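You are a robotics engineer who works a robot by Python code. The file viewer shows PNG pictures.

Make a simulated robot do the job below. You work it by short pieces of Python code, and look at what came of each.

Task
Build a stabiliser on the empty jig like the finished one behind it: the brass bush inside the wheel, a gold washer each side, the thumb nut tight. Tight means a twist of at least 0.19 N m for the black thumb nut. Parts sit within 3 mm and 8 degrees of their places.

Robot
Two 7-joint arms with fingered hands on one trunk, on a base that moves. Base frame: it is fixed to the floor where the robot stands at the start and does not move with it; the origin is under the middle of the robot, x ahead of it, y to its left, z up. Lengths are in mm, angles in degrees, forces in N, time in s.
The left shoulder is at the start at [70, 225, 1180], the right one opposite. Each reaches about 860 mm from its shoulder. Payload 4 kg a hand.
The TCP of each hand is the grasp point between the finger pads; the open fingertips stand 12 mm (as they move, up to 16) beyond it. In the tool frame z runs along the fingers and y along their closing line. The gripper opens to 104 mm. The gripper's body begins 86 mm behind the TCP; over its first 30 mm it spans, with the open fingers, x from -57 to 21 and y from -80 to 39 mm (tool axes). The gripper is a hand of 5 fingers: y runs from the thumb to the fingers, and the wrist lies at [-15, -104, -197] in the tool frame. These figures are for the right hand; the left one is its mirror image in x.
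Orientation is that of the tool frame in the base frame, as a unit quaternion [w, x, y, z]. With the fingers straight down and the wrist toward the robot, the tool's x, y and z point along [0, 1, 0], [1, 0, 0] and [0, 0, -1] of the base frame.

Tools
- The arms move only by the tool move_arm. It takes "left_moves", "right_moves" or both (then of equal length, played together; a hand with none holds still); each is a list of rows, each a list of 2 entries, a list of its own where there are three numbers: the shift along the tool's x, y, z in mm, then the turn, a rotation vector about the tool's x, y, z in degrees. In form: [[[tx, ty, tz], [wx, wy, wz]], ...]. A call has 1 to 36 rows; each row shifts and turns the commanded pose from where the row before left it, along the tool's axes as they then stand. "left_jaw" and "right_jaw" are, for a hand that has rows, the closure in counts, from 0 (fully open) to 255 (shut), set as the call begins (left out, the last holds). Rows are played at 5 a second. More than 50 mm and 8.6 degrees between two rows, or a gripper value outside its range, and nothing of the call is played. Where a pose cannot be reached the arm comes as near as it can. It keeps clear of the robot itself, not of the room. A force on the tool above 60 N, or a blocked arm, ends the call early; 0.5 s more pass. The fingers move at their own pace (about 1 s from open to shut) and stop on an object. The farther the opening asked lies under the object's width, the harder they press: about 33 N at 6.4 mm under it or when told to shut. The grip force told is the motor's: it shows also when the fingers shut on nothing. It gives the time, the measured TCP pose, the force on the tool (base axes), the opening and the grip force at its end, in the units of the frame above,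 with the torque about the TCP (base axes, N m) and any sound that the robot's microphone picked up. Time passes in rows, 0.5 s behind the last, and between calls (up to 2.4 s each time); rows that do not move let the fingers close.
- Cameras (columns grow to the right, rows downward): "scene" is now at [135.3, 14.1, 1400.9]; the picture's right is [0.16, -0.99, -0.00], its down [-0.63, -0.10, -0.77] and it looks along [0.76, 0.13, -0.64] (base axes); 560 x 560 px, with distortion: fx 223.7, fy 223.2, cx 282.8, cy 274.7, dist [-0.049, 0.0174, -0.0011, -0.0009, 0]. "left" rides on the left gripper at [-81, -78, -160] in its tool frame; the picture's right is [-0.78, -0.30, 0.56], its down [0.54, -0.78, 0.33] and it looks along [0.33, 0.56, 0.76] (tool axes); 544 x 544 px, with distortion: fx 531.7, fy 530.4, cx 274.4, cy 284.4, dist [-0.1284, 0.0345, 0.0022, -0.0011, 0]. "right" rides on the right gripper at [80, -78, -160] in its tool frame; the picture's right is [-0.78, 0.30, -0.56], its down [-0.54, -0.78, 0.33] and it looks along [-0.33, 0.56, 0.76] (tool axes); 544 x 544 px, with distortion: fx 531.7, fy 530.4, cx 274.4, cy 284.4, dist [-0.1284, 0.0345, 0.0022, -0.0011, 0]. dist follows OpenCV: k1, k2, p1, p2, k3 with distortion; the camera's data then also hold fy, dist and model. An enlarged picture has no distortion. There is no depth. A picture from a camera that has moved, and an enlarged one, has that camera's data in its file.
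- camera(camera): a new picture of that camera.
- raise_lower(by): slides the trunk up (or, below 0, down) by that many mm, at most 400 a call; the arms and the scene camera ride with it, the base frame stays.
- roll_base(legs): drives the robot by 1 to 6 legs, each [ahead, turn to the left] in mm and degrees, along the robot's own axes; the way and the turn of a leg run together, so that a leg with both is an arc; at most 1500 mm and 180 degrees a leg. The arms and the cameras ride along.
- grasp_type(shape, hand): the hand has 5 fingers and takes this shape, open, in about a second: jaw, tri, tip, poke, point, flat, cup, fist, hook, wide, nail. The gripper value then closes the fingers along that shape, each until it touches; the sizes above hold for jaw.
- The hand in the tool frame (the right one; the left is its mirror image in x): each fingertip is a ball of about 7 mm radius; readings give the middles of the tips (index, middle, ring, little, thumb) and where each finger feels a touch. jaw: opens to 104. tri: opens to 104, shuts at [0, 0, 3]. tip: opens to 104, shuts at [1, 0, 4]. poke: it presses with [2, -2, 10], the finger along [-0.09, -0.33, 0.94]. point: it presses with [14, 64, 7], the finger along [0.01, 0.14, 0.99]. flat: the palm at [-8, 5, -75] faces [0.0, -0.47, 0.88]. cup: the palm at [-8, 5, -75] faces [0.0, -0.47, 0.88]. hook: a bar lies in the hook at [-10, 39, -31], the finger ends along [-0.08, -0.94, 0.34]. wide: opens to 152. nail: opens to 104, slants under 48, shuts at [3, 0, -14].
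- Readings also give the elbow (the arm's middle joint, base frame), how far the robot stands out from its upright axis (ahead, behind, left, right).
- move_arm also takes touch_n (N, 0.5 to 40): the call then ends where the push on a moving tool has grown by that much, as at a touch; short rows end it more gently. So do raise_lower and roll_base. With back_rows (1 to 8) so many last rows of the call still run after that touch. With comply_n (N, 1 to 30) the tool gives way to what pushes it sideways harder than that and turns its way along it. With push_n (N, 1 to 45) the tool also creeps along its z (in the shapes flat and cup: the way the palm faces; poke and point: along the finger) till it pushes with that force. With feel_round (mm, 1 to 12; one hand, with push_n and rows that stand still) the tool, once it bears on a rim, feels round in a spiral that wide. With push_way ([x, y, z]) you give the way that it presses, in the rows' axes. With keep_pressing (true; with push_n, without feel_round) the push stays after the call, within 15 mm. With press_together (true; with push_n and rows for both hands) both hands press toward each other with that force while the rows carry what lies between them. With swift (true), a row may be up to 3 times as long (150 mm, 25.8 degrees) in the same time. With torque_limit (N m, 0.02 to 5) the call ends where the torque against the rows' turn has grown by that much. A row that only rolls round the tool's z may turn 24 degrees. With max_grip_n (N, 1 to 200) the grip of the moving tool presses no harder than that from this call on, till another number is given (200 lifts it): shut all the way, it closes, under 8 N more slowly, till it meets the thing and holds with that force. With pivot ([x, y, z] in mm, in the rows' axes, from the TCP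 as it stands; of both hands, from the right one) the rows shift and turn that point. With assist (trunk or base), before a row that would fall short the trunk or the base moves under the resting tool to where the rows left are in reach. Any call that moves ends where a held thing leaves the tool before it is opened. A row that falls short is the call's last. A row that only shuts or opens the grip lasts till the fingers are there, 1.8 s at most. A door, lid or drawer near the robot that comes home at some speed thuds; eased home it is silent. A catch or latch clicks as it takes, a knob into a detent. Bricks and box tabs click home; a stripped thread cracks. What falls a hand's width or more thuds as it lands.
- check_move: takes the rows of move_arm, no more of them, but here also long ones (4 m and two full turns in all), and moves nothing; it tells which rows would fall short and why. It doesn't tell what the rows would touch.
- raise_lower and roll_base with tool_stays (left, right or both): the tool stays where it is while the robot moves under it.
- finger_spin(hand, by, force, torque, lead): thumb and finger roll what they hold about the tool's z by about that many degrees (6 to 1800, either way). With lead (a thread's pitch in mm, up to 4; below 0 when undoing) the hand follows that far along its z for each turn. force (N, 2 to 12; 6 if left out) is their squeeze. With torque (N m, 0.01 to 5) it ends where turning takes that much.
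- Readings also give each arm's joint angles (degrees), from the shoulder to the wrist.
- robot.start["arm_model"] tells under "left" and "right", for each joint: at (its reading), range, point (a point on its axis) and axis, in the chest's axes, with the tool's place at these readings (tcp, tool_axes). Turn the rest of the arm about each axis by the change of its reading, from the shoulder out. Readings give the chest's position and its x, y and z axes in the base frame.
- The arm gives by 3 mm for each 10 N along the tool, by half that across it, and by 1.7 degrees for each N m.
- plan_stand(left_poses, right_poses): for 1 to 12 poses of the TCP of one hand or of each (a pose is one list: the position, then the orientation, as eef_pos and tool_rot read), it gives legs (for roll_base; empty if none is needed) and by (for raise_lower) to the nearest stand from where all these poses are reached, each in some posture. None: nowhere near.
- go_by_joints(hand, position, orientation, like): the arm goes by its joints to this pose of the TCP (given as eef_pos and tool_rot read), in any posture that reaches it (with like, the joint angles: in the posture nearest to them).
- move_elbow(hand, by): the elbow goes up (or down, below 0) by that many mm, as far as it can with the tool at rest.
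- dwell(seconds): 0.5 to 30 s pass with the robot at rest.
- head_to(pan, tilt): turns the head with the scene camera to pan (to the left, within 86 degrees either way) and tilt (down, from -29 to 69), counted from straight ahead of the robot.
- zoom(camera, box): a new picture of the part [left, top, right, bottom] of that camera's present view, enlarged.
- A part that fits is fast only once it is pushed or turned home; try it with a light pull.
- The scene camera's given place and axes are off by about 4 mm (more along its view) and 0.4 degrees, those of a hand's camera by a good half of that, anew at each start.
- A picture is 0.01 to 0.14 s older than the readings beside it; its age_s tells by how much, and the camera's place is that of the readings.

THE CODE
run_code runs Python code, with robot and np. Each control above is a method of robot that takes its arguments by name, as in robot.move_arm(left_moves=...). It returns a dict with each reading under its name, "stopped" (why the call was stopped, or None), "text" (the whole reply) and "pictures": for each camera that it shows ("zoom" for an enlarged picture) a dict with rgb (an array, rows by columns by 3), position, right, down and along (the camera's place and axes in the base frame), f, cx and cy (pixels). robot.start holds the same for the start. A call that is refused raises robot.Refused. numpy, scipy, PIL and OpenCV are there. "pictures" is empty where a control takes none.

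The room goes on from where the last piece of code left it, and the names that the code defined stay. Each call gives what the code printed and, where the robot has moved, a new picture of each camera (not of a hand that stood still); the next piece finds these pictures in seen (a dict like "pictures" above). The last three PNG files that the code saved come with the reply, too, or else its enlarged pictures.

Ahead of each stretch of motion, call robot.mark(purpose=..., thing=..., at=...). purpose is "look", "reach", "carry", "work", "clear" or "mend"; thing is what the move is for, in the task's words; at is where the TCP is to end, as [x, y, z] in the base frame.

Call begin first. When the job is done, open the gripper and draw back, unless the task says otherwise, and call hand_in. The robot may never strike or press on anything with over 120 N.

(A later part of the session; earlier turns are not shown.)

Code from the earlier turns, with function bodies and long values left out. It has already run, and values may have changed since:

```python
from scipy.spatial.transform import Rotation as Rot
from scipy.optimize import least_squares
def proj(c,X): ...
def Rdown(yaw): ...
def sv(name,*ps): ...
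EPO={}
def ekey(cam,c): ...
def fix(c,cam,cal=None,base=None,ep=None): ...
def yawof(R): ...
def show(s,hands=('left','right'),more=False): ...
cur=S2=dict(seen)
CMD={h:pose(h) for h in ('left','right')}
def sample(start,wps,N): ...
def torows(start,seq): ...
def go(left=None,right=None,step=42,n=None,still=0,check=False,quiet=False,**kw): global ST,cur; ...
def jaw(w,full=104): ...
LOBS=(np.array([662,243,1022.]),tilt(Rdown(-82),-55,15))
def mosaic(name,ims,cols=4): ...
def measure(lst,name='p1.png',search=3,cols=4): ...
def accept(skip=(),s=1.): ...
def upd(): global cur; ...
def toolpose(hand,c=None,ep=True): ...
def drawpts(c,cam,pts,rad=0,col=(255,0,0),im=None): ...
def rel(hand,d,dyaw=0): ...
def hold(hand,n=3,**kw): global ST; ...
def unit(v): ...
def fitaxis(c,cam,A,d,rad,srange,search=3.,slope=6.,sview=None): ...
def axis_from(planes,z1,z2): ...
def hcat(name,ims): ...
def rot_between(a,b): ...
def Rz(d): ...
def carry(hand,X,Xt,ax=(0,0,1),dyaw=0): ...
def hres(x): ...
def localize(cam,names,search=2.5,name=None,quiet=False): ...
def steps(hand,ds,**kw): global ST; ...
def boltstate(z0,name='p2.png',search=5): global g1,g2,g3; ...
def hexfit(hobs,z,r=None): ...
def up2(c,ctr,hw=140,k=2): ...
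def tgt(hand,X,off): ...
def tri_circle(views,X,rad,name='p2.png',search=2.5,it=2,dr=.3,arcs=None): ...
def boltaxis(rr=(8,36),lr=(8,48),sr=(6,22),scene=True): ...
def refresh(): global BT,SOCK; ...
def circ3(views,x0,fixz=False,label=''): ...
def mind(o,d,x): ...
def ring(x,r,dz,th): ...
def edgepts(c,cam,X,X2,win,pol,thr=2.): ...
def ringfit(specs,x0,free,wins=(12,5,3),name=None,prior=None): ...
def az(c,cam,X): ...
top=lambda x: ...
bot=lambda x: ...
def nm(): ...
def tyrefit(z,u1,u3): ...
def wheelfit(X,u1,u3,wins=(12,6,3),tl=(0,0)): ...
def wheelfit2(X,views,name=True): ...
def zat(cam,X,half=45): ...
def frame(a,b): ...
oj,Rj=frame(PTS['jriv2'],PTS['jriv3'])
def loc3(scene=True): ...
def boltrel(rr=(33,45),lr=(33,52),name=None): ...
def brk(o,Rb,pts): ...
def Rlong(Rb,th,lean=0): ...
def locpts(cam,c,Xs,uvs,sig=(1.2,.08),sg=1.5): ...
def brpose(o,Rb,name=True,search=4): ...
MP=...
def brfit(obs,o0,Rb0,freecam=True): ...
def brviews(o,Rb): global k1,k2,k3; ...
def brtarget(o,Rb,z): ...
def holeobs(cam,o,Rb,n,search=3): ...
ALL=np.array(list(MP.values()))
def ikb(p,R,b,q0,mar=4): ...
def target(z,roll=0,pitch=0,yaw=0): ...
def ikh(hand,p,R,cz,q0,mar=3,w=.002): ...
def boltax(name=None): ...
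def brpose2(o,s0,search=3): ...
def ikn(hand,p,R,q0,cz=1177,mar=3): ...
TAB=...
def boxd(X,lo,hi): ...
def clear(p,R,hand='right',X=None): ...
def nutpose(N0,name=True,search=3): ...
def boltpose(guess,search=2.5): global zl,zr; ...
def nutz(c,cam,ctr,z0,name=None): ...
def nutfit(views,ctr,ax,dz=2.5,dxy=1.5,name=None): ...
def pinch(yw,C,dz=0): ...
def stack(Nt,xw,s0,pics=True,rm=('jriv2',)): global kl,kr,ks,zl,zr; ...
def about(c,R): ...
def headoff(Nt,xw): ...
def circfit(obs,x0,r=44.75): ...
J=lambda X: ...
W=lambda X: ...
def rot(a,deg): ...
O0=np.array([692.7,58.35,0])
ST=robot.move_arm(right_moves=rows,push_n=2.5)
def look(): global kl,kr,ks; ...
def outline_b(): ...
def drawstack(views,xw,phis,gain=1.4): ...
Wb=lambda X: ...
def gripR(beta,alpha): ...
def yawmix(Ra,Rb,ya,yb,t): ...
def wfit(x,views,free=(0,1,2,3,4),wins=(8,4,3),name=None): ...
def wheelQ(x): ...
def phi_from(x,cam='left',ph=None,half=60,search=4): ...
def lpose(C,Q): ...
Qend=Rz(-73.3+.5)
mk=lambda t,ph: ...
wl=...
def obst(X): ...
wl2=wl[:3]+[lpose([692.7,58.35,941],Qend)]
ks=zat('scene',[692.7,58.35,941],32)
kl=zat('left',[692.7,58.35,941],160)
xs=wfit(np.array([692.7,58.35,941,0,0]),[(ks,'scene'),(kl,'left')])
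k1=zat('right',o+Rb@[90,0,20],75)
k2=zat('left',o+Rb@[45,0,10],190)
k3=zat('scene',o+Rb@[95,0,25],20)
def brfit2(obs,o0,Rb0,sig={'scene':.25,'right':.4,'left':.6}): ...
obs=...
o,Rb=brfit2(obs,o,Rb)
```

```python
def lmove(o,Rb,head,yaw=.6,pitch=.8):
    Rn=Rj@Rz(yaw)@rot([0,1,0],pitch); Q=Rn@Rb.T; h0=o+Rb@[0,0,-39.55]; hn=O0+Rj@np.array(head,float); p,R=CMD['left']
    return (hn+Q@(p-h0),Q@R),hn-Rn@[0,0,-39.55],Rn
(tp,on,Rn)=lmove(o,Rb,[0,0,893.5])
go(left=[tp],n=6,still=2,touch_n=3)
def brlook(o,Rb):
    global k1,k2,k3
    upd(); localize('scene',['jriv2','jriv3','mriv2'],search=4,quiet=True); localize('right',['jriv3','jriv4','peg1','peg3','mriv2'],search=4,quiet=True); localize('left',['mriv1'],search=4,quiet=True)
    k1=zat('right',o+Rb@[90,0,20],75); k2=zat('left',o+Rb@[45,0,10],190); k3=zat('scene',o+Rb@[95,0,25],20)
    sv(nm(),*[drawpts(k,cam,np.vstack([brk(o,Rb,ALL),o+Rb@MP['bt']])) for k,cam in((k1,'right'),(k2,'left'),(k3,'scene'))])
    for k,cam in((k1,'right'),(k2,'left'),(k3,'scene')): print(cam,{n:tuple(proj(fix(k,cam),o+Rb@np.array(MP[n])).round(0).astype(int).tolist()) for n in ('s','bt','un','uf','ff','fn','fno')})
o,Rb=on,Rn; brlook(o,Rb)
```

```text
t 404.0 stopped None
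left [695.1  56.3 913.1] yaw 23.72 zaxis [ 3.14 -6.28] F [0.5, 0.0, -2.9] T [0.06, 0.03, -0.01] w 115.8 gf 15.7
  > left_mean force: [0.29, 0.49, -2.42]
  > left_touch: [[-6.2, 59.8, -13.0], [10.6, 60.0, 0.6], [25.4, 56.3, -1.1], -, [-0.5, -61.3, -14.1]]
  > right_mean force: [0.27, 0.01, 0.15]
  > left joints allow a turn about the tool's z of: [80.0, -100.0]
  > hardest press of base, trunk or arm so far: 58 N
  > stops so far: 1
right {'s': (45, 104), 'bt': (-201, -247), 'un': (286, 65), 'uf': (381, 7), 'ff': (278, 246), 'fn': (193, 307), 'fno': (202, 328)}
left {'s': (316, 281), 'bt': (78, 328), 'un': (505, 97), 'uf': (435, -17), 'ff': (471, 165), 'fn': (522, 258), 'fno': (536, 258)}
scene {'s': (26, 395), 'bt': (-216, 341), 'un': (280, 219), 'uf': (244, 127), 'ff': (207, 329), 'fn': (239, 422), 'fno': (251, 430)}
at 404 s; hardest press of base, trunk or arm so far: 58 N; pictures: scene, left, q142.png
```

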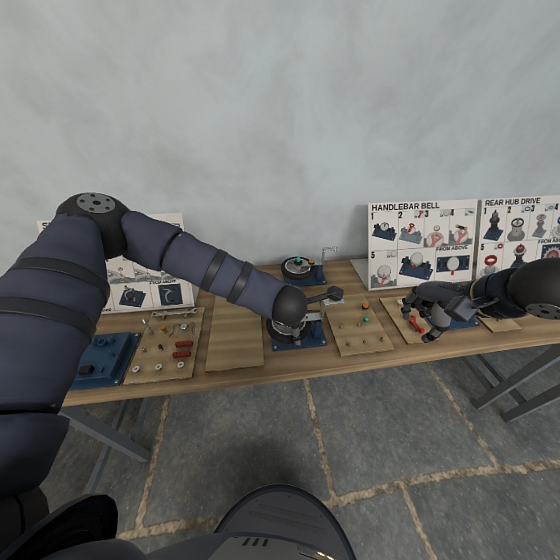

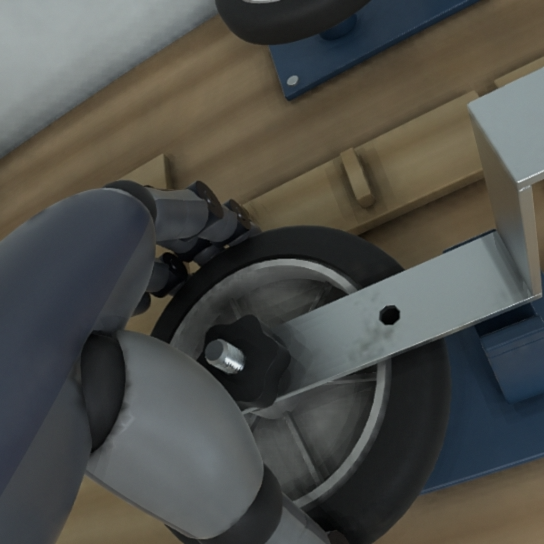

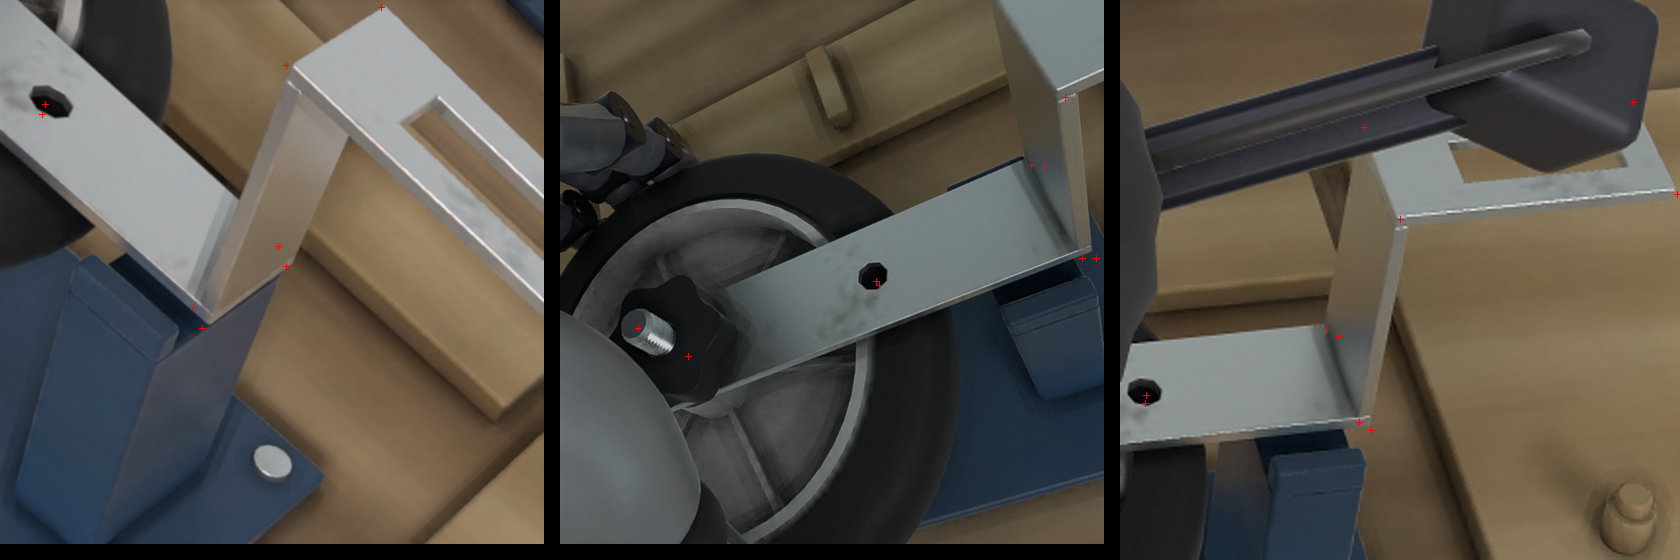

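```python
obs=[(k1,'right','s',(51.5,102),1.5),(k1,'right','un',(294,66),2),(k1,'right','uf',(387,7),2),(k1,'right','fno',(209,326),3),(k1,'right','fn',(199,305),4),
     (k2,'left','s',(313,276),1.5),(k2,'left','bt',(74,323),1.5),(k2,'left','un',(499,91),2),(k2,'left','ff',(465,162),3),(k2,'left','fn',(518,250),3),(k2,'left','fno',(531,252),4),
     (k3,'scene','s',(24.5,391),1.5),(k3,'scene','un',(281,216),2),(k3,'scene','ff',(206,325),3),(k3,'scene','fn',(238,418),3),(k3,'scene','fno',(249,425),3)]
localize('left',['mriv1'],search=4,name=nm())
o,Rb=brfit2(obs,o,Rb,sig={'scene':.25,'right':.4,'left':1.2})
```

```text
left epoch [ 0.72  1.17  0.24  0.05 -0.03 -0.01] res px {'mriv1': 0.9}
hole [[  0.68   1.03 933.08]] yaw 0.82 pitch(heel down) 1.02 roll(far down) -0.19 cams [ 0.  -0.   0.  -0.1  0.  -0.   0.6 -0.  -0.1] res [-0.1 -0.  -0.  -0.   0.   0.1 -0.1 -0.1  0.1  0.2 -0.7  0.1  0.5  0.1  0.3 -0.2  0.2 -0.6 -0.4  0.8 -0.1  0.   0.5 -0.4 -0.6  0.1 -0.2 -0.   0.   0.1  0.2
  0.1]
head bottom [[ -0.02   1.16 893.54]] heel [[ 85.62   2.25 929.07]]
at 404 s; hardest press of base, trunk or arm so far: 58 N; pictures: q143.png
```

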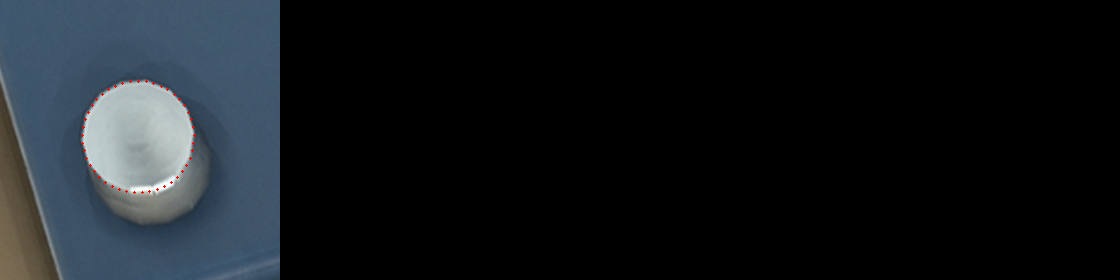

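```python
dy=Rj@np.array([0,-1.15,0])
steps('left',[dy*.7+[0,0,-1],dy*.3+[0,0,-1.5],[0,0,-1.5],[0,0,-1.5],[0,0,-1.5],[0,0,-1.5],[0,0,-1],[0,0,-1],[0,0,0],[0,0,0],[0,0,0]],touch_n=5.5)
on=O0+Rj@[0,0,923.85]; Rn=Rj@Rz(.8); brlook(on,Rn)
```

```text
t 406.1 stopped stopped in row 8 (left hand): the force on the tool changed by as much as was asked; the commanded pose now lies on the row's line, as far along as the tool got
left [693.9  53.  908. ] yaw 23.73 zaxis [ 3.23 -6.34] F [-1.1, 1.0, -1.5] T [0.01, 0.03, 0.03] w 115.8 gf 15.3
  > left_touch: [[-6.5, 60.5, -11.7], [11.5, 60.3, 1.9], [25.3, 55.7, 0.1], -, [-1.2, -60.4, -14.0]]
  > left joints allow a turn about the tool's z of: [80.0, -70.0]
  > hardest press of base, trunk or arm so far: 58 N
  > stops so far: 1
  > stopped in row 8 (left hand): the force on the tool changed by as much as was asked; the commanded pose now lies on the row's line, as far along as the tool got
right {'s': (52, 137), 'bt': (-191, -198), 'un': (283, 98), 'uf': (375, 40), 'ff': (281, 273), 'fn': (198, 334), 'fno': (207, 353)}
left {'s': (312, 281), 'bt': (80, 328), 'un': (487, 104), 'uf': (420, -7), 'ff': (463, 166), 'fn': (513, 257), 'fno': (527, 256)}
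scene {'s': (34, 394), 'bt': (-206, 346), 'un': (281, 221), 'uf': (245, 128), 'ff': (213, 327), 'fn': (246, 420), 'fno': (257, 427)}
at 406 s; hardest press of base, trunk or arm so far: 58 N; pictures: scene, left, q144.png
```

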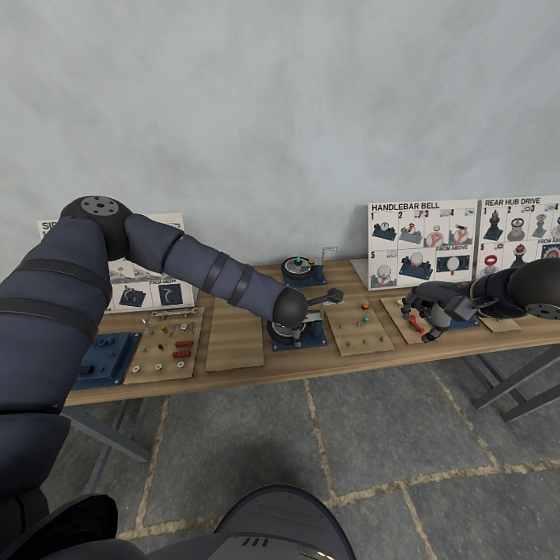

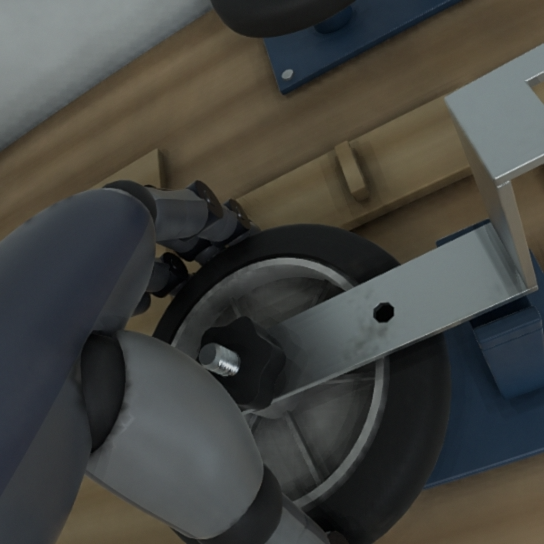

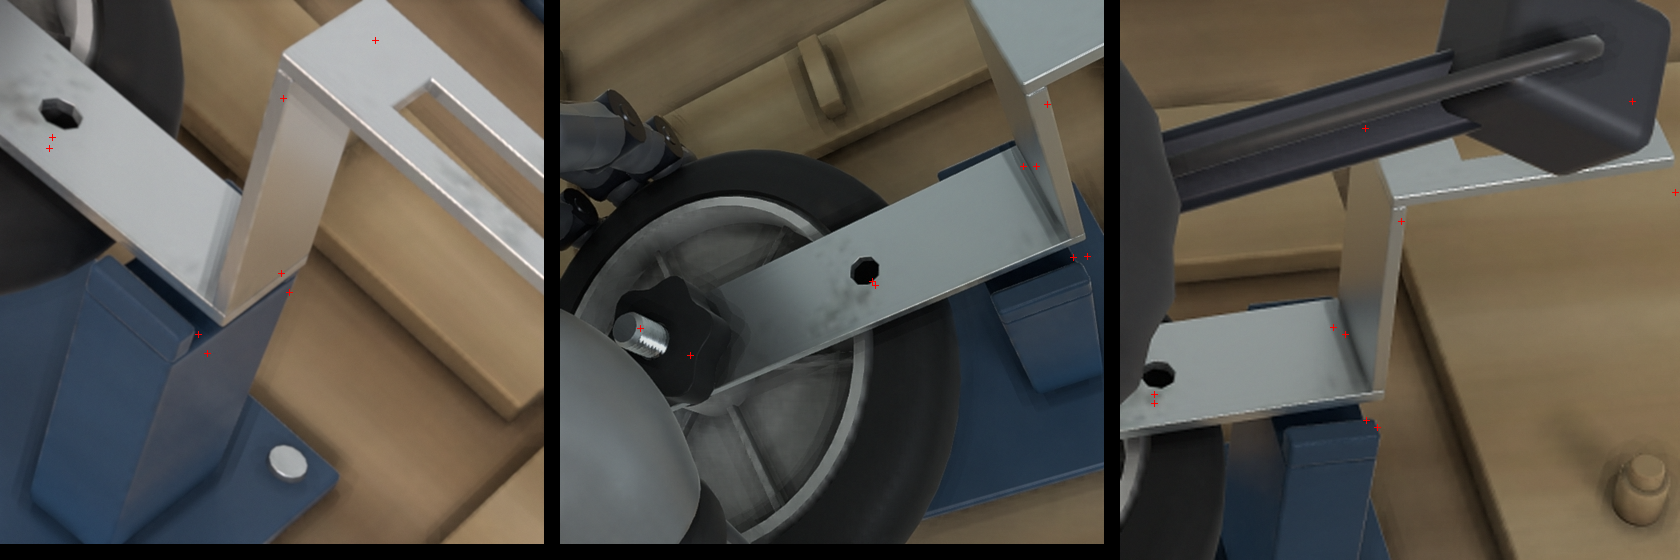

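```python
obs=[(k1,'right','s',(60,114),1.5),(k1,'right','un',(286,56),2),(k1,'right','fno',(223,326),3),(k1,'right','fn',(213,306),4),
     (k2,'left','s',(305,271),1.5),(k2,'left','bt',(66,327),1.5),(k2,'left','un',(465,83),2),(k2,'left','ff',(452,149),3),(k2,'left','fn',(510,238),3),(k2,'left','fno',(524,239),4),
     (k3,'scene','s',(39,375),1.5),(k3,'scene','un',(275,198),2),(k3,'scene','ff',(217,299),3),(k3,'scene','fn',(252,393),3),(k3,'scene','fno',(263,399),3)]
o,Rb=brfit2(obs,o,Rb,sig={'scene':.25,'right':.4,'left':1.2})
post=[O0+Rj@np.array([x,y,927]) for x in (70.5,88) for y in (-17,-13,13,17)]
ka=zat('left',O0+Rj@[78,0,927],70); kb=zat('right',O0+Rj@[78,0,927],40); kc=zat('scene',O0+Rj@[78,0,927],12)
sv(nm(),*[drawpts(k,cam,post,col=(0,255,0),im=np.clip(k['rgb']*1.5,0,255).astype(np.uint8)) for k,cam in((ka,'left'),(kb,'right'),(kc,'scene'))])
```

```text
hole [[  0.38  -0.3  927.57]] yaw 1.55 pitch(heel down) -2.21 roll(far down) -0.91 cams [-0.  -0.   0.  -0.1  0.1  0.   0.5 -0.1 -0. ] res [ 0.2  0.2 -0.3 -0.6 -0.1  0.6 -0.1  0.5 -0.9 -0.2  0.5  0.4  0.2 -0.1  1.1 -0.8 -0.6  0.5 -0.3 -0.1 -0.7 -0.2  0.8 -0.5  0.   0.2 -0.3  0.2  0.   0.2]
head bottom [[  1.89   0.37 888.05]] heel [[ 85.38   2.04 928.35]]
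at 406 s; hardest press of base, trunk or arm so far: 58 N; pictures: q145.png
```

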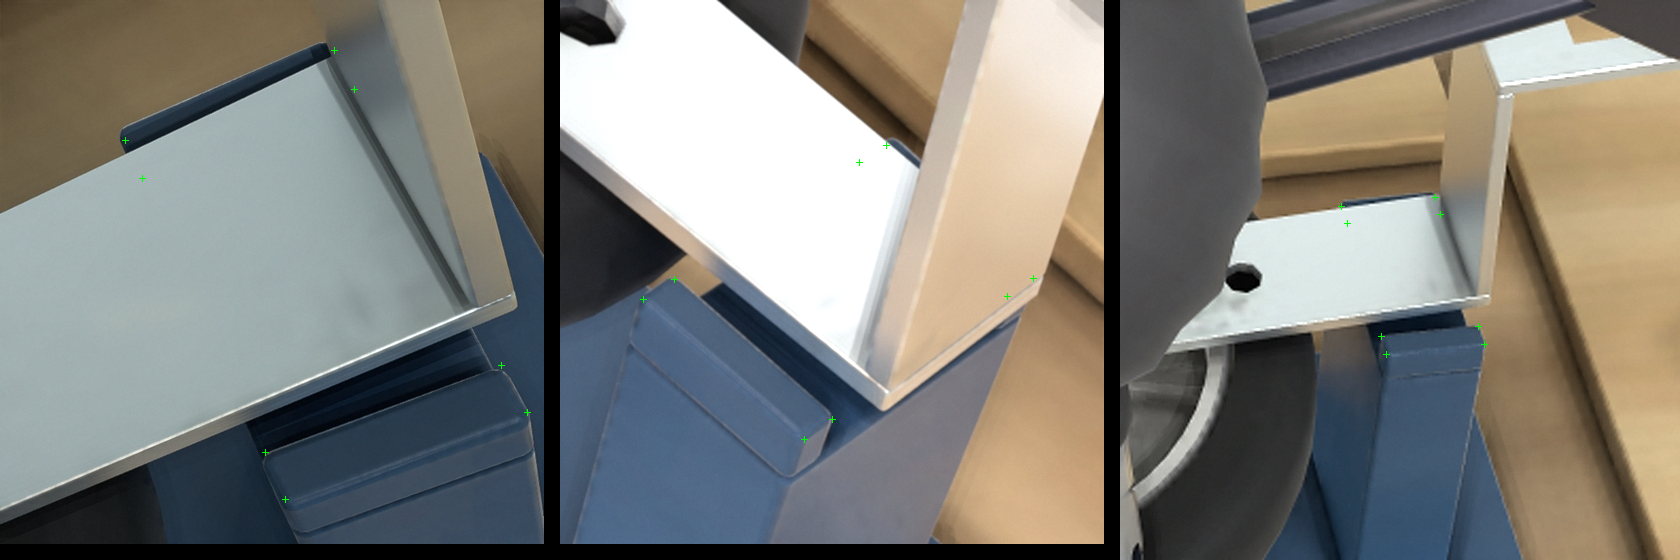

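```python
p0,R0=CMD['left']; c0=O0+[0,0,p0[2]]
Q=Rz(-1.7); sh=Rj@np.array([-.2,-.2,0])
wp=[(p0+[0,0,4.5],R0),(c0+Q@(p0-c0)+sh+[0,0,5],Q@R0)]
go(left=wp,n=5,still=2)
brlook(O0+Rj@[0.6,0,932.3],Rj@rot([0,1,0],1))
```

```text
t 407.5 stopped None
left [693.7  55.8 912. ] yaw 22.05 zaxis [ 2.79 -6.7 ] F [-0.3, -0.1, -2.7] T [0.12, 0.02, 0.02] w 115.8 gf 15.8
  > left_mean force: [0.06, -0.21, -2.85]
  > left_touch: [[-6.6, 59.2, -11.8], [11.2, 60.3, 0.6], [25.2, 56.6, -0.4], -, [-0.4, -60.4, -14.3]]
  > right_mean force: [0.33, -0.36, 0.27]
  > left joints allow a turn about the tool's z of: [80.0, -70.0]
  > hardest press of base, trunk or arm so far: 58 N
  > stops so far: 1
right {'s': (47, 110), 'bt': (-196, -241), 'un': (286, 74), 'uf': (382, 17), 'ff': (279, 254), 'fn': (193, 314), 'fno': (201, 335)}
left {'s': (314, 283), 'bt': (78, 332), 'un': (501, 87), 'uf': (429, -20), 'ff': (465, 165), 'fn': (517, 255), 'fno': (531, 254)}
scene {'s': (27, 386), 'bt': (-214, 330), 'un': (282, 213), 'uf': (247, 120), 'ff': (209, 322), 'fn': (240, 416), 'fno': (252, 423)}
at 408 s; hardest press of base, trunk or arm so far: 58 N; pictures: scene, left, q146.png
```

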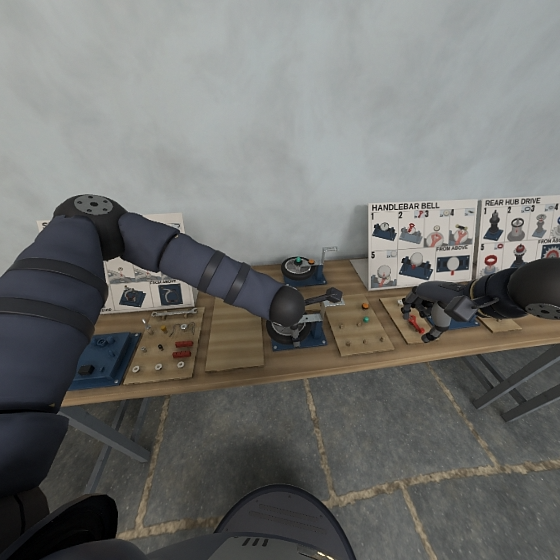

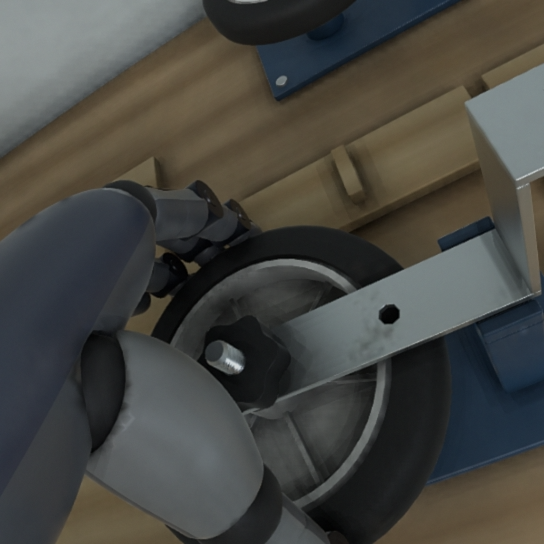

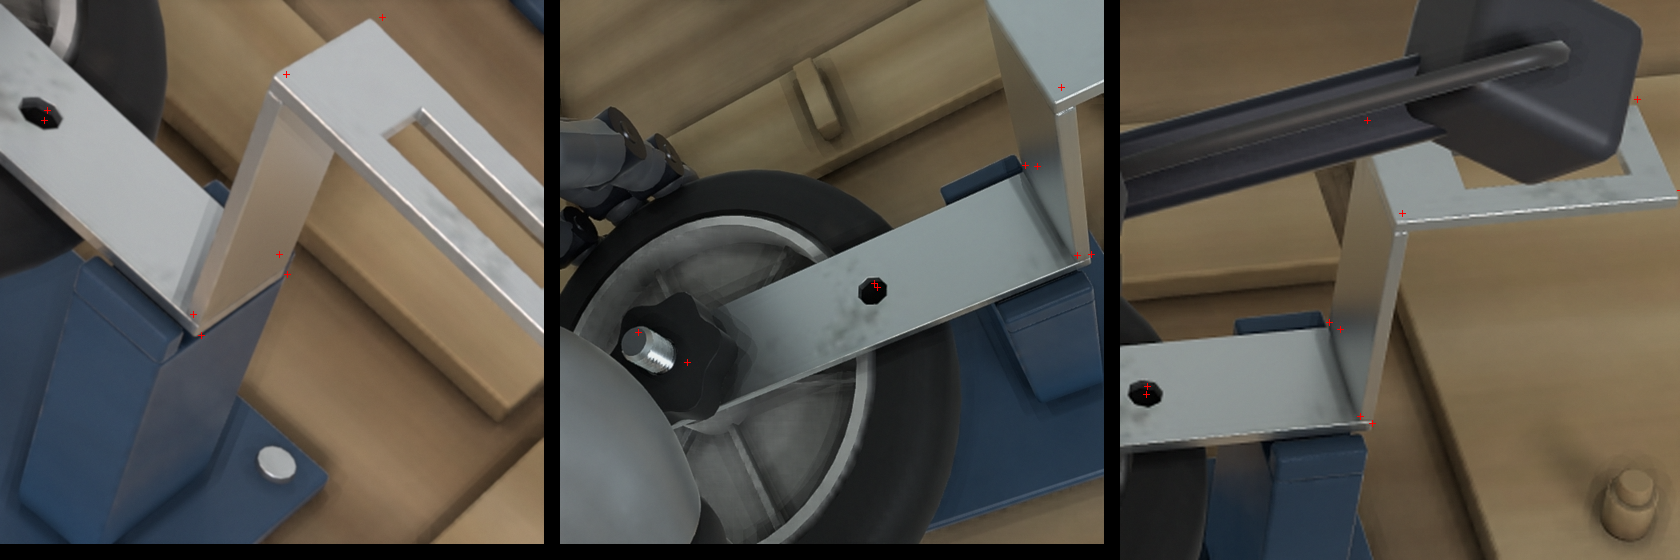

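```python
obs=[(k1,'right','s',(41,113),1.5),(k1,'right','un',(274,76),2),(k1,'right','uf',(372,18),2),(k1,'right','fno',(196,337),3),(k1,'right','fn',(186,316),4),
     (k2,'left','s',(313,291),1.5),(k2,'left','bt',(74,340),1.5),(k2,'left','un',(497,102),2),(k2,'left','ff',(463,173),3),(k2,'left','fn',(517,263),3),(k2,'left','fno',(530,264),4),
     (k3,'scene','s',(25,393),1.5),(k3,'scene','un',(280,221),2),(k3,'scene','ff',(208,328),3),(k3,'scene','fn',(240,423),3),(k3,'scene','fno',(251,430),3)]
o,Rb=brfit2(obs,o,Rb,sig={'scene':.25,'right':.4,'left':1.2})
```

```text
hole [[  0.15  -0.83 931.46]] yaw -0.35 pitch(heel down) 0.58 roll(far down) -0.28 cams [ 0.  -0.   0.  -0.2 -0.  -0.1  0.6 -0.4  0.4] res [-0.3 -0.1  0.3 -0.2  0.1  0.1 -0.4  0.1 -0.1  0.3 -0.8 -0.3  0.7  0.3  0.2 -0.1  0.2 -0.1 -0.3  0.3 -0.  -0.1  0.6 -0.4 -0.5  0.3  0.3  0.1 -0.2 -0.1 -0.
 -0. ]
head bottom [[ -0.25  -0.64 891.91]] heel [[ 85.12  -1.34 928.09]]
at 408 s; hardest press of base, trunk or arm so far: 58 N; pictures: none, as the robot has not moved
```

```python
dy=Rj@np.array([.2,.85,0])
steps('left',[dy,[0,0,-1],[0,0,-1.5],[0,0,-1.5],[0,0,-1.5],[0,0,-1.5],[0,0,-1],[0,0,-1],[0,0,0],[0,0,0],[0,0,0]],touch_n=5.5)
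brlook(O0+Rj@[0,0,923.85],Rj)
```

```text
t 409.9 stopped None
left [693.2  55.6 903.4] yaw 22.15 zaxis [ 2.89 -6.77] F [-0.5, 0.2, 0.0] T [0.03, 0.0, 0.0] w 115.8 gf 16.1
  > left_mean force: [-0.64, 1.0, -0.03]
  > left_touch: [[-6.0, 59.7, -12.2], [11.7, 59.9, 1.0], [26.0, 55.7, 0.3], -, [-1.1, -60.2, -14.7]]
  > right_mean force: [-0.15, 0.43, 0.21]
  > left joints allow a turn about the tool's z of: [80.0, -80.0]
  > hardest press of base, trunk or arm so far: 58 N
  > stops so far: 1
right {'s': (53, 140), 'bt': (-187, -196), 'un': (281, 102), 'uf': (375, 45), 'ff': (282, 277), 'fn': (197, 337), 'fno': (206, 357)}
left {'s': (310, 282), 'bt': (72, 334), 'un': (490, 88), 'uf': (418, -21), 'ff': (462, 163), 'fn': (515, 254), 'fno': (529, 253)}
scene {'s': (36, 383), 'bt': (-205, 332), 'un': (282, 212), 'uf': (248, 119), 'ff': (216, 317), 'fn': (247, 411), 'fno': (258, 418)}
at 410 s; hardest press of base, trunk or arm so far: 58 N; pictures: scene, left, q147.png
```

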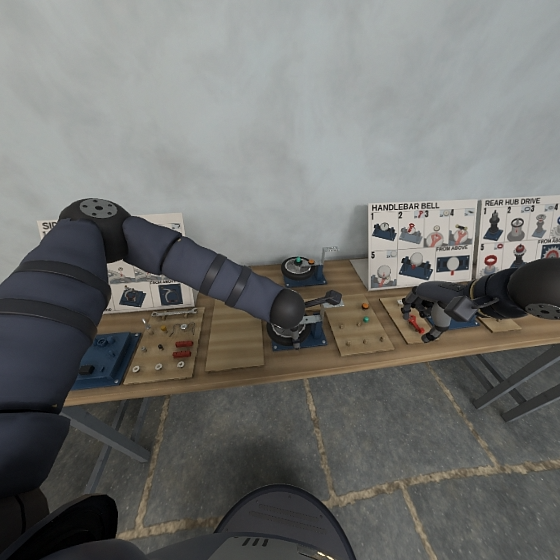

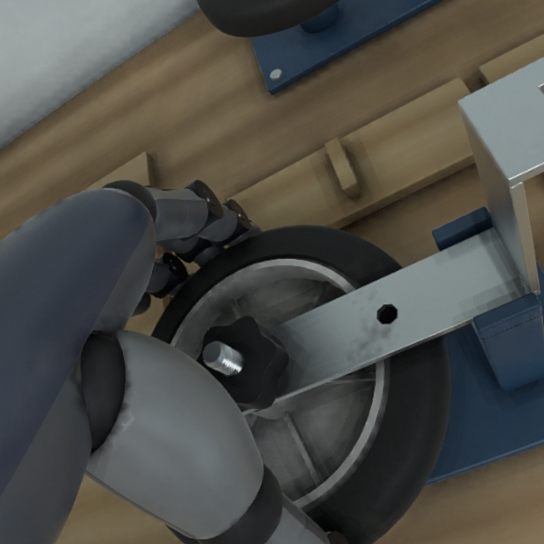

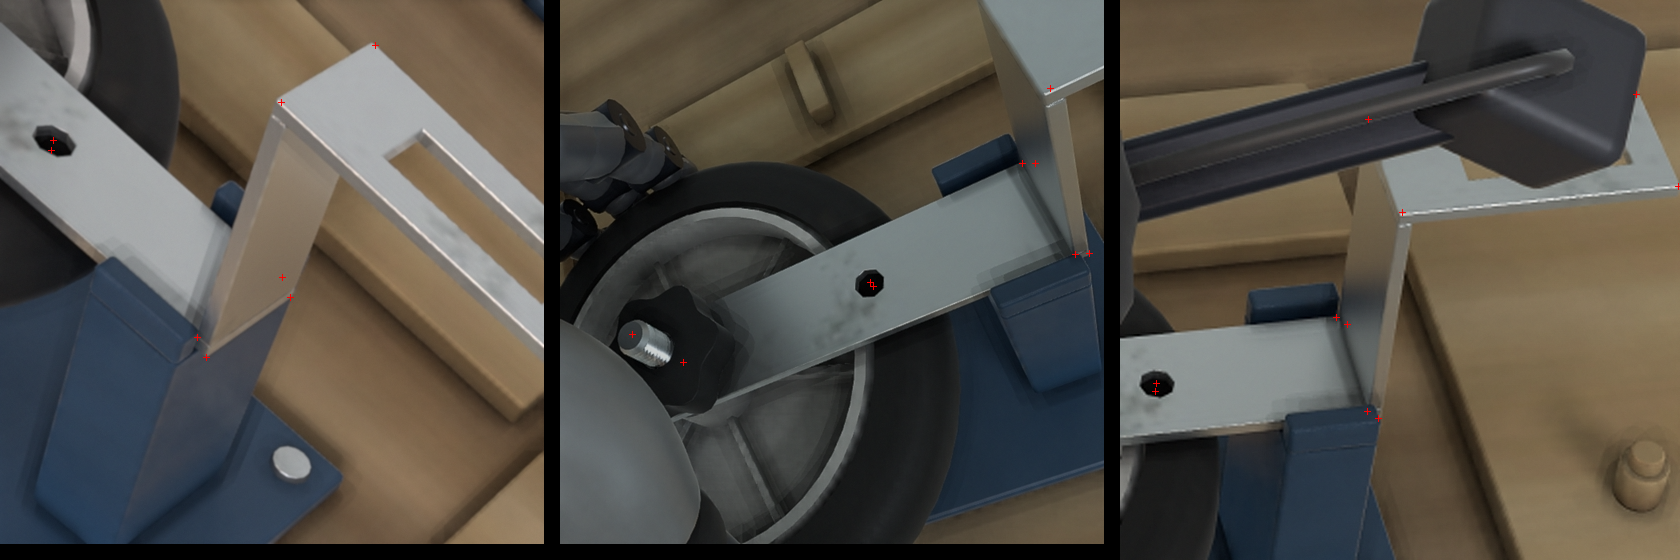

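```python
p0,R0=CMD['left']; RL=LOBS[1]; PL=np.array([662,243,1022.]); ya,yb=yawof(R0),yawof(RL)
robot.mark(purpose='clear',thing='stabiliser',at=PL.tolist())
hold('left',2,left_jaw=jaw(142,152))
wl=[(p0+[0,2,30],R0),(p0+[-2,20,85],yawmix(R0,RL,ya,yb,.08)),(np.array([675,165,1018.]),yawmix(R0,RL,ya,yb,.5)),(PL,RL)]
pts=np.array([[-6,77,-8],[11,77,-8],[27,78,-11],[0,-78,-8],[44,73,-30]])
print([round(np.linalg.norm((p+pts@R.T)[:,None]-TAB[None],axis=2).min()) for p,R in sample(CMD['left'],wl,18)])
go(left=wl,check=True)
```

```text
t 411.4 stopped None
left [693.6  54.1 903.5] yaw 22.15 zaxis [ 2.89 -6.77] F [-0.2, -1.0, 0.6] T [0.03, 0.0, 0.02] w 141.5 gf 0.0
  > left_mean force: [-0.41, 0.41, 0.36]
  > right_mean force: [0.01, -0.04, 0.17]
  > left joints allow a turn about the tool's z of: [80.0, -80.0]
  > hardest press of base, trunk or arm so far: 58 N
  > stops so far: 1
[102, 104, 110, 117, 122, 130, 138, 146, 154, 160, 166, 173, 181, 189, 196, 203, 208, 211]
19 rows every row is in reach
left fingertips at the last pose, as now bent (base frame): [[664.0, 171.0, 1048.0], [681.0, 172.0, 1048.0], [696.0, 176.0, 1055.0], [709.0, 187.0, 1075.0], [651.0, 323.0, 1013.0]]
at 411 s; hardest press of base, trunk or arm so far: 58 N; pictures: scene, left
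```

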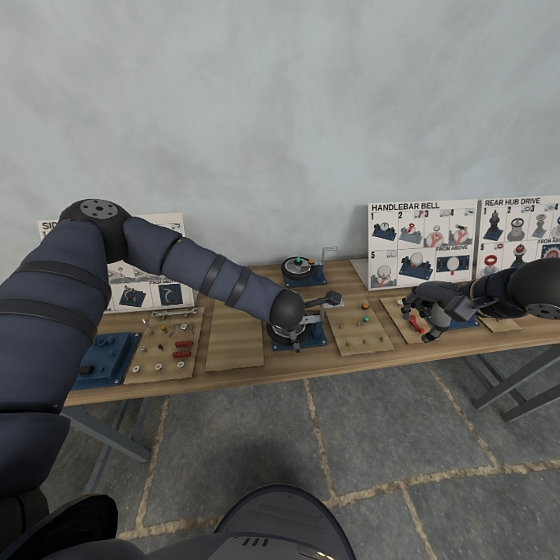

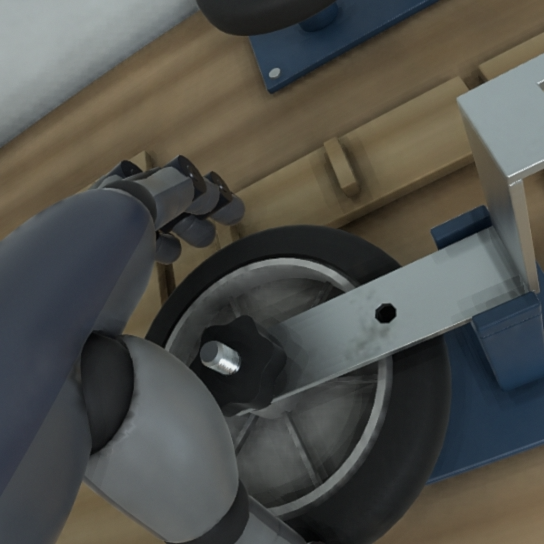

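```python
ST=robot.grasp_type(shape='tri',hand='right'); print(ST['right_fingertips'])
RT3=Rdown(35); HOV=np.array([692.7,58.35,962.])-RT3@np.array([-1.5,-1,0])
pr,Rr=CMD['right']
wr=[(pr+[8,45,-3],Rdown(27)),(np.array([665,-60,1018.]),Rdown(30)),(np.array([686,35,1003.]),Rdown(34)),(HOV,RT3)]
print([round(clear(p,R)) for p,R in sample(CMD['right'],wr,20)])
a=sample(CMD['left'],wl,22); b=sample(CMD['right'],wr,22); print([round(np.linalg.norm(x[0]-y[0])) for x,y in zip(a,b)])
go(left=wl,right=wr,n=22,check=True)
```

```text
[[7.5, 56.5, 4.9], [-8.9, 56.7, 4.9], [-24.8, -6.7, -54.7], [-36.3, -8.2, -61.4], [-0.7, -59.0, 1.8]]
[114, 105, 94, 82, 69, 57, 47, 38, 32, 27, 24, 24, 32, 41, 50, 56, 48, 39, 32, 28]
[291, 279, 265, 255, 247, 242, 237, 233, 230, 226, 222, 216, 208, 200, 194, 189, 187, 186, 188, 190, 192, 195]
22 rows every row is in reach
left fingertips at the last pose, as now bent (base frame): [[664.0, 170.0, 1049.0], [681.0, 172.0, 1049.0], [696.0, 176.0, 1055.0], [710.0, 187.0, 1076.0], [651.0, 323.0, 1013.0]]
right fingertips at the last pose, as now bent (base frame): [[735.0, 100.0, 957.0], [746.0, 86.0, 956.0], [701.0, 36.0, 1015.0], [707.0, 26.0, 1022.0], [644.0, 26.0, 958.0]]
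at 412 s; hardest press of base, trunk or arm so far: 58 N; pictures: scene, right
```

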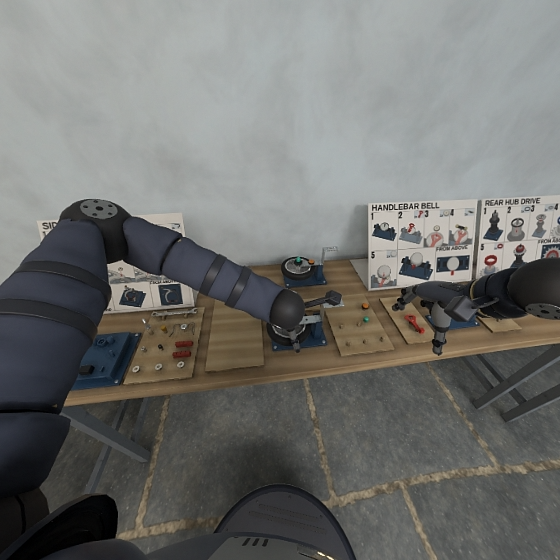

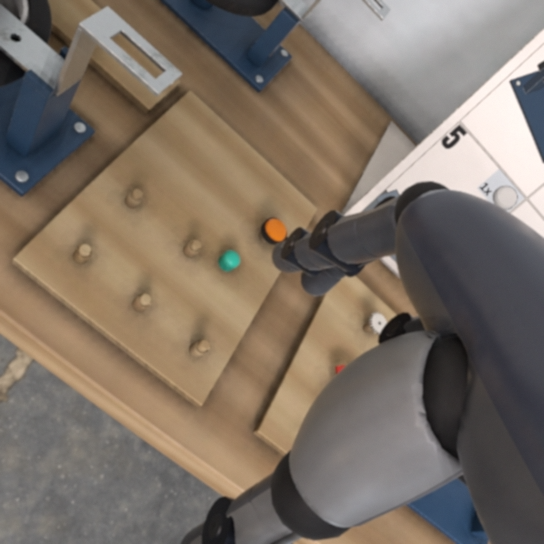

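```python
HOV=np.array([692.7,58.35,958.])-RT3@np.array([-.7,-1,0]); wr[-1]=(HOV,RT3)
a=sample(CMD['left'],wl,19); b=sample(CMD['right'],wr,14)
D=11; A=a+[a[-1]]*(D+14-19); B=[CMD['right']]*D+b
hp=np.array([[86,-88,-174],[40,-95,-185],[-15,-104,-197],[-15,-20,-100],[0,70,-10],[0,40,-60]])
print([round(np.linalg.norm((x[0]+(hp*[-1,1,1])@x[1].T)[:,None]-(y[0]+hp@y[1].T)[None],axis=2).min()) for x,y in zip(A,B)])
print([round(clear(p,R)) for p,R in b])
rl=torows(CMD['left'],A); rr=torows(CMD['right'],B)
print(max(np.linalg.norm(r[0]) for r in rl+rr),max(np.linalg.norm(r[1]) for r in rl+rr),robot.check_move(left_moves=rl,right_moves=rr)['text'][:80])
```

```text
[165, 169, 187, 191, 201, 218, 242, 271, 303, 319, 324, 319, 308, 293, 276, 255, 234, 211, 187, 161, 141, 128, 119, 115, 115]
[110, 95, 78, 59, 45, 34, 27, 24, 32, 46, 55, 44, 32, 25]
30.922980128053634 7.917270595981926 every row is in reach
left fingertips at the last pose, as now bent (base frame)
at 412 s; hardest press of base, trunk or arm so far: 58 N; pictures: scene
```

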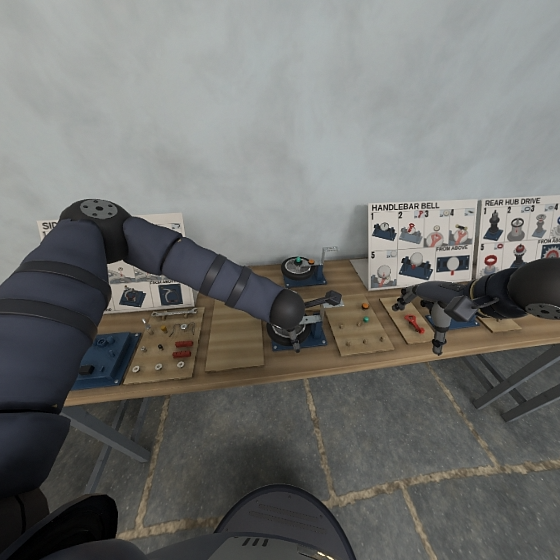

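```python
robot.mark(purpose='reach',thing='thumb nut',at=(HOV-[0,0,23]).round(0).tolist())
ST=robot.move_arm(left_moves=rl,right_moves=rr,right_jaw=jaw(44)); show(ST,more=True)
CMD['left']=A[-1]; CMD['right']=B[-1]
Nt,xw,lob=stack(np.array([692.7,58.35,935.6]),np.array([692.7,58.35,917.1]),None); h=headoff(Nt,xw)
s0=O0+Rj@[48.15,0,923.85]
Xs,i2=tri_circle([(zat('left',s0,45),'left'),(zat('scene',s0,20),'scene')],s0,3.25,search=2.5); print('small hole',J(Xs))
```

```text
t 418.0 stopped None
left [ 661.9  244.6 1020.8] yaw -82.96 zaxis [  8.48 -12.39] F [-0.3, 0.5, -0.3] T [0.0, 0.0, 0.03] w 141.1 gf 0.0
  tips [[-6.1, 77.7, -9.9], [11.3, 78.4, -8.6], [27.5, 78.1, -12.9], [43.1, 73.9, -33.0], [0.3, -78.5, -10.2]] q [107.3, 72.9, -109.0, 105.2, 136.6, -53.6, -68.8] elbow [357.5, 534.3, 1207.1]
right [693.9  59.3 957.2] yaw 34.97 zaxis [ 0.46 -0.11] F [0.6, 0.2, -0.2] T [0.0, 0.0, 0.02] w 43.4 gf 0.0
  tips [[8.0, 28.9, 4.3], [-8.7, 29.1, 3.4], [-24.8, -6.7, -54.7], [-36.3, -8.2, -61.4], [0.7, -30.6, 2.8]] q [107.6, 15.2, -114.8, 104.0, -115.2, 46.8, -111.1] elbow [557.5, -294.0, 1271.0]
  > left joints allow a turn about the tool's z of: [140.0, -210.0]
  > right joints allow a turn about the tool's z of: [150.0, -30.0]
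  > hardest press of base, trunk or arm so far: 58 N
  > stops so far: 1
fit [692.63  58.97 917.16  -0.28   0.55] sd [0.03 0.03 0.05 0.06 0.06] med res 0.24 398
nut top [692.7   58.86 935.54] lobe at 39.8 score 4.15
head [-0.01  0.4  -4.79] tool [693.26  59.27 956.29]
head offset in jig axes: by nut [ 0.06  0.25 -4.8 ] by wheel [-0.27  0.18 -4.79] tilt [-0.61 -0.11  0.  ]
circle [706.42  12.09 923.92] miss [0.09 0.09] r 3.26
small hole [[ 48.25  -0.16 923.92]]
at 418 s; hardest press of base, trunk or arm so far: 58 N; pictures: scene, right, left, q148.png, q149.png
```

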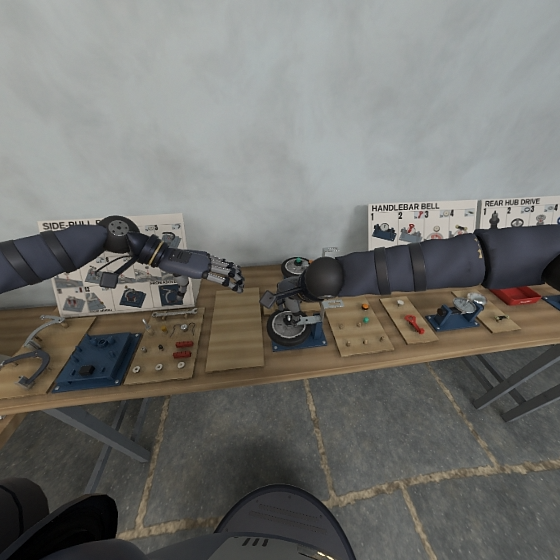

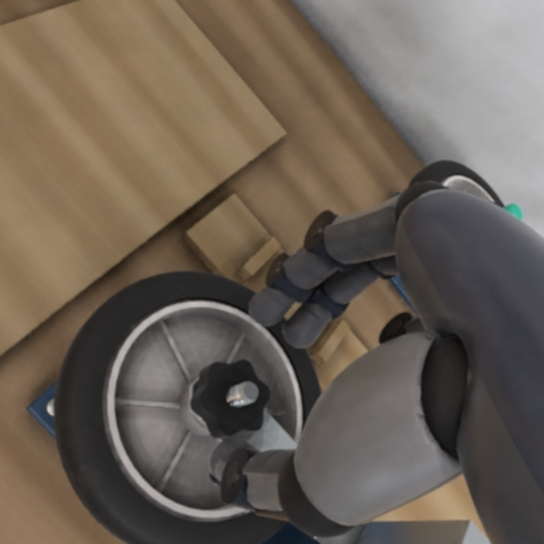

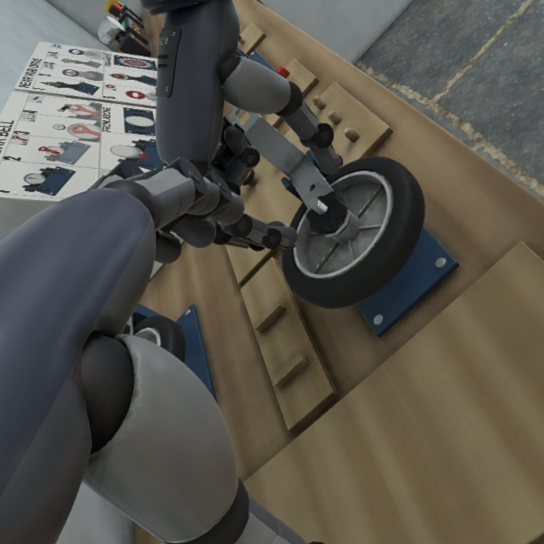

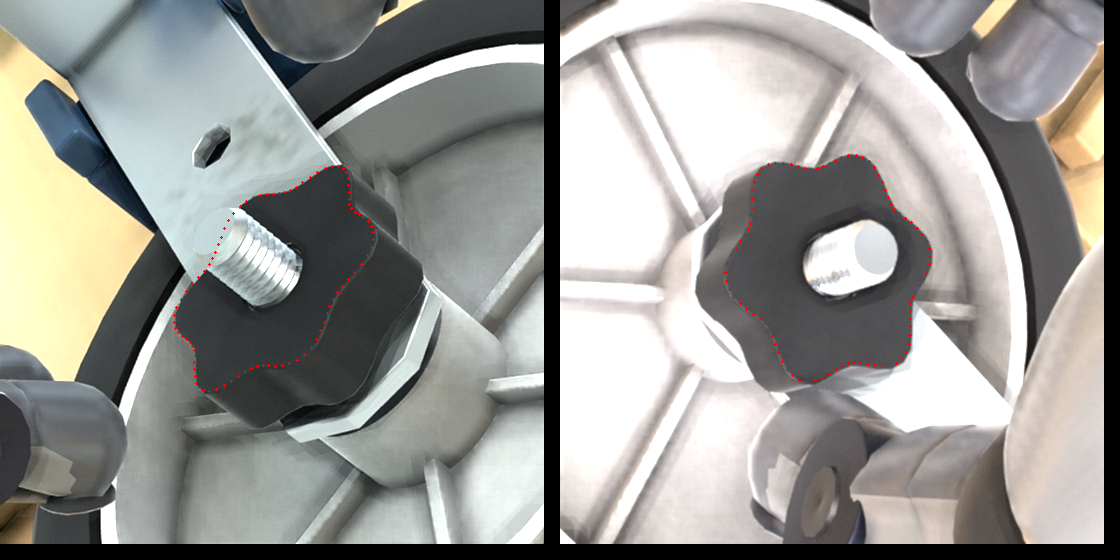

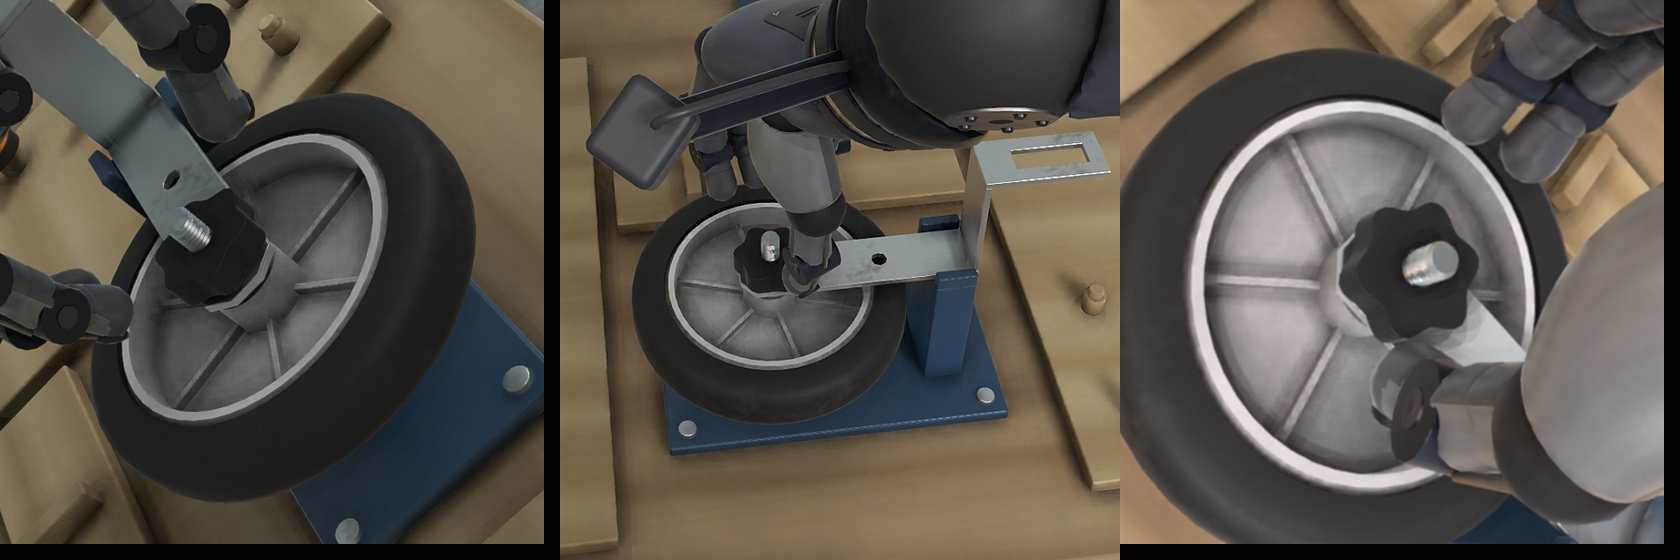

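```python
pt,Rt=toolpose('right'); d=np.array([692.7,58.75,0])-Rt@np.array([-.2,-.5,0])-pt; d[2]=934.3-pt[2]; print(d)
steps('right',[d*[.6,.6,.25],d*[.4,.4,.3],d*[0,0,.28],d*[0,0,.17],[0,0,0]],touch_n=4)
hold('right',4,right_jaw=255,max_grip_n=7.5); print(ST['right_fingertips'])
Nt,xw,lob=stack(Nt,xw,None,pics=False); h=headoff(Nt,xw)
pt,Rt=toolpose('right'); print('nut in tool',Rt.T@(Nt-pt))
```

```text
[ -0.27  -0.07 -21.99]
t 419.4 stopped None
right [693.5  59.3 933.8] yaw 34.97 zaxis [ 0.46 -0.11] F [0.0, 0.6, 0.2] T [0.02, 0.01, -0.02] w 43.4 gf 0.0
  > right joints allow a turn about the tool's z of: [110.0, -20.0]
  > hardest press of base, trunk or arm so far: 58 N
  > stops so far: 1
t 421.3 stopped None
right [693.2  60.3 934.3] yaw 34.97 zaxis [ 0.46 -0.11] F [-0.1, 0.0, -0.2] T [0.0, -0.02, -0.01] w 23.6 gf 5.0
  > left_mean force: [-0.04, -0.03, 0.05]
  > right_mean force: [0.47, 0.53, 0.18]
  > right_touch: [[7.1, 9.9, 4.3], [-7.0, 12.7, 3.3], -, -, [-1.1, -17.8, 2.7]]
  > right joints allow a turn about the tool's z of: [110.0, -20.0]
  > hardest press of base, trunk or arm so far: 58 N
  > stops so far: 1
[[8.5, 15.8, 3.6], [-8.1, 16.7, 4.0], [-25.4, -6.8, -60.7], [-36.2, -7.6, -66.6], [0.1, -23.8, 3.1]]
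fit [691.84  58.81 917.16  -1.65   0.2 ] sd [0.04 0.03 0.05 0.08 0.08] med res 0.24 321
nut top [691.48  58.66 935.63] lobe at 40.4 score 3.85
head [-0.02  0.44 -4.78] tool [693.15  60.19 933.96]
head offset in jig axes: by nut [-0.05  0.29 -4.7 ] by wheel [-0.3   0.18 -4.78] tilt [-0.67 -1.53  0.  ]
nut in tool [-0.31 -2.24 -1.68]
at 421 s; hardest press of base, trunk or arm so far: 58 N; pictures: scene, right, q150.png
```

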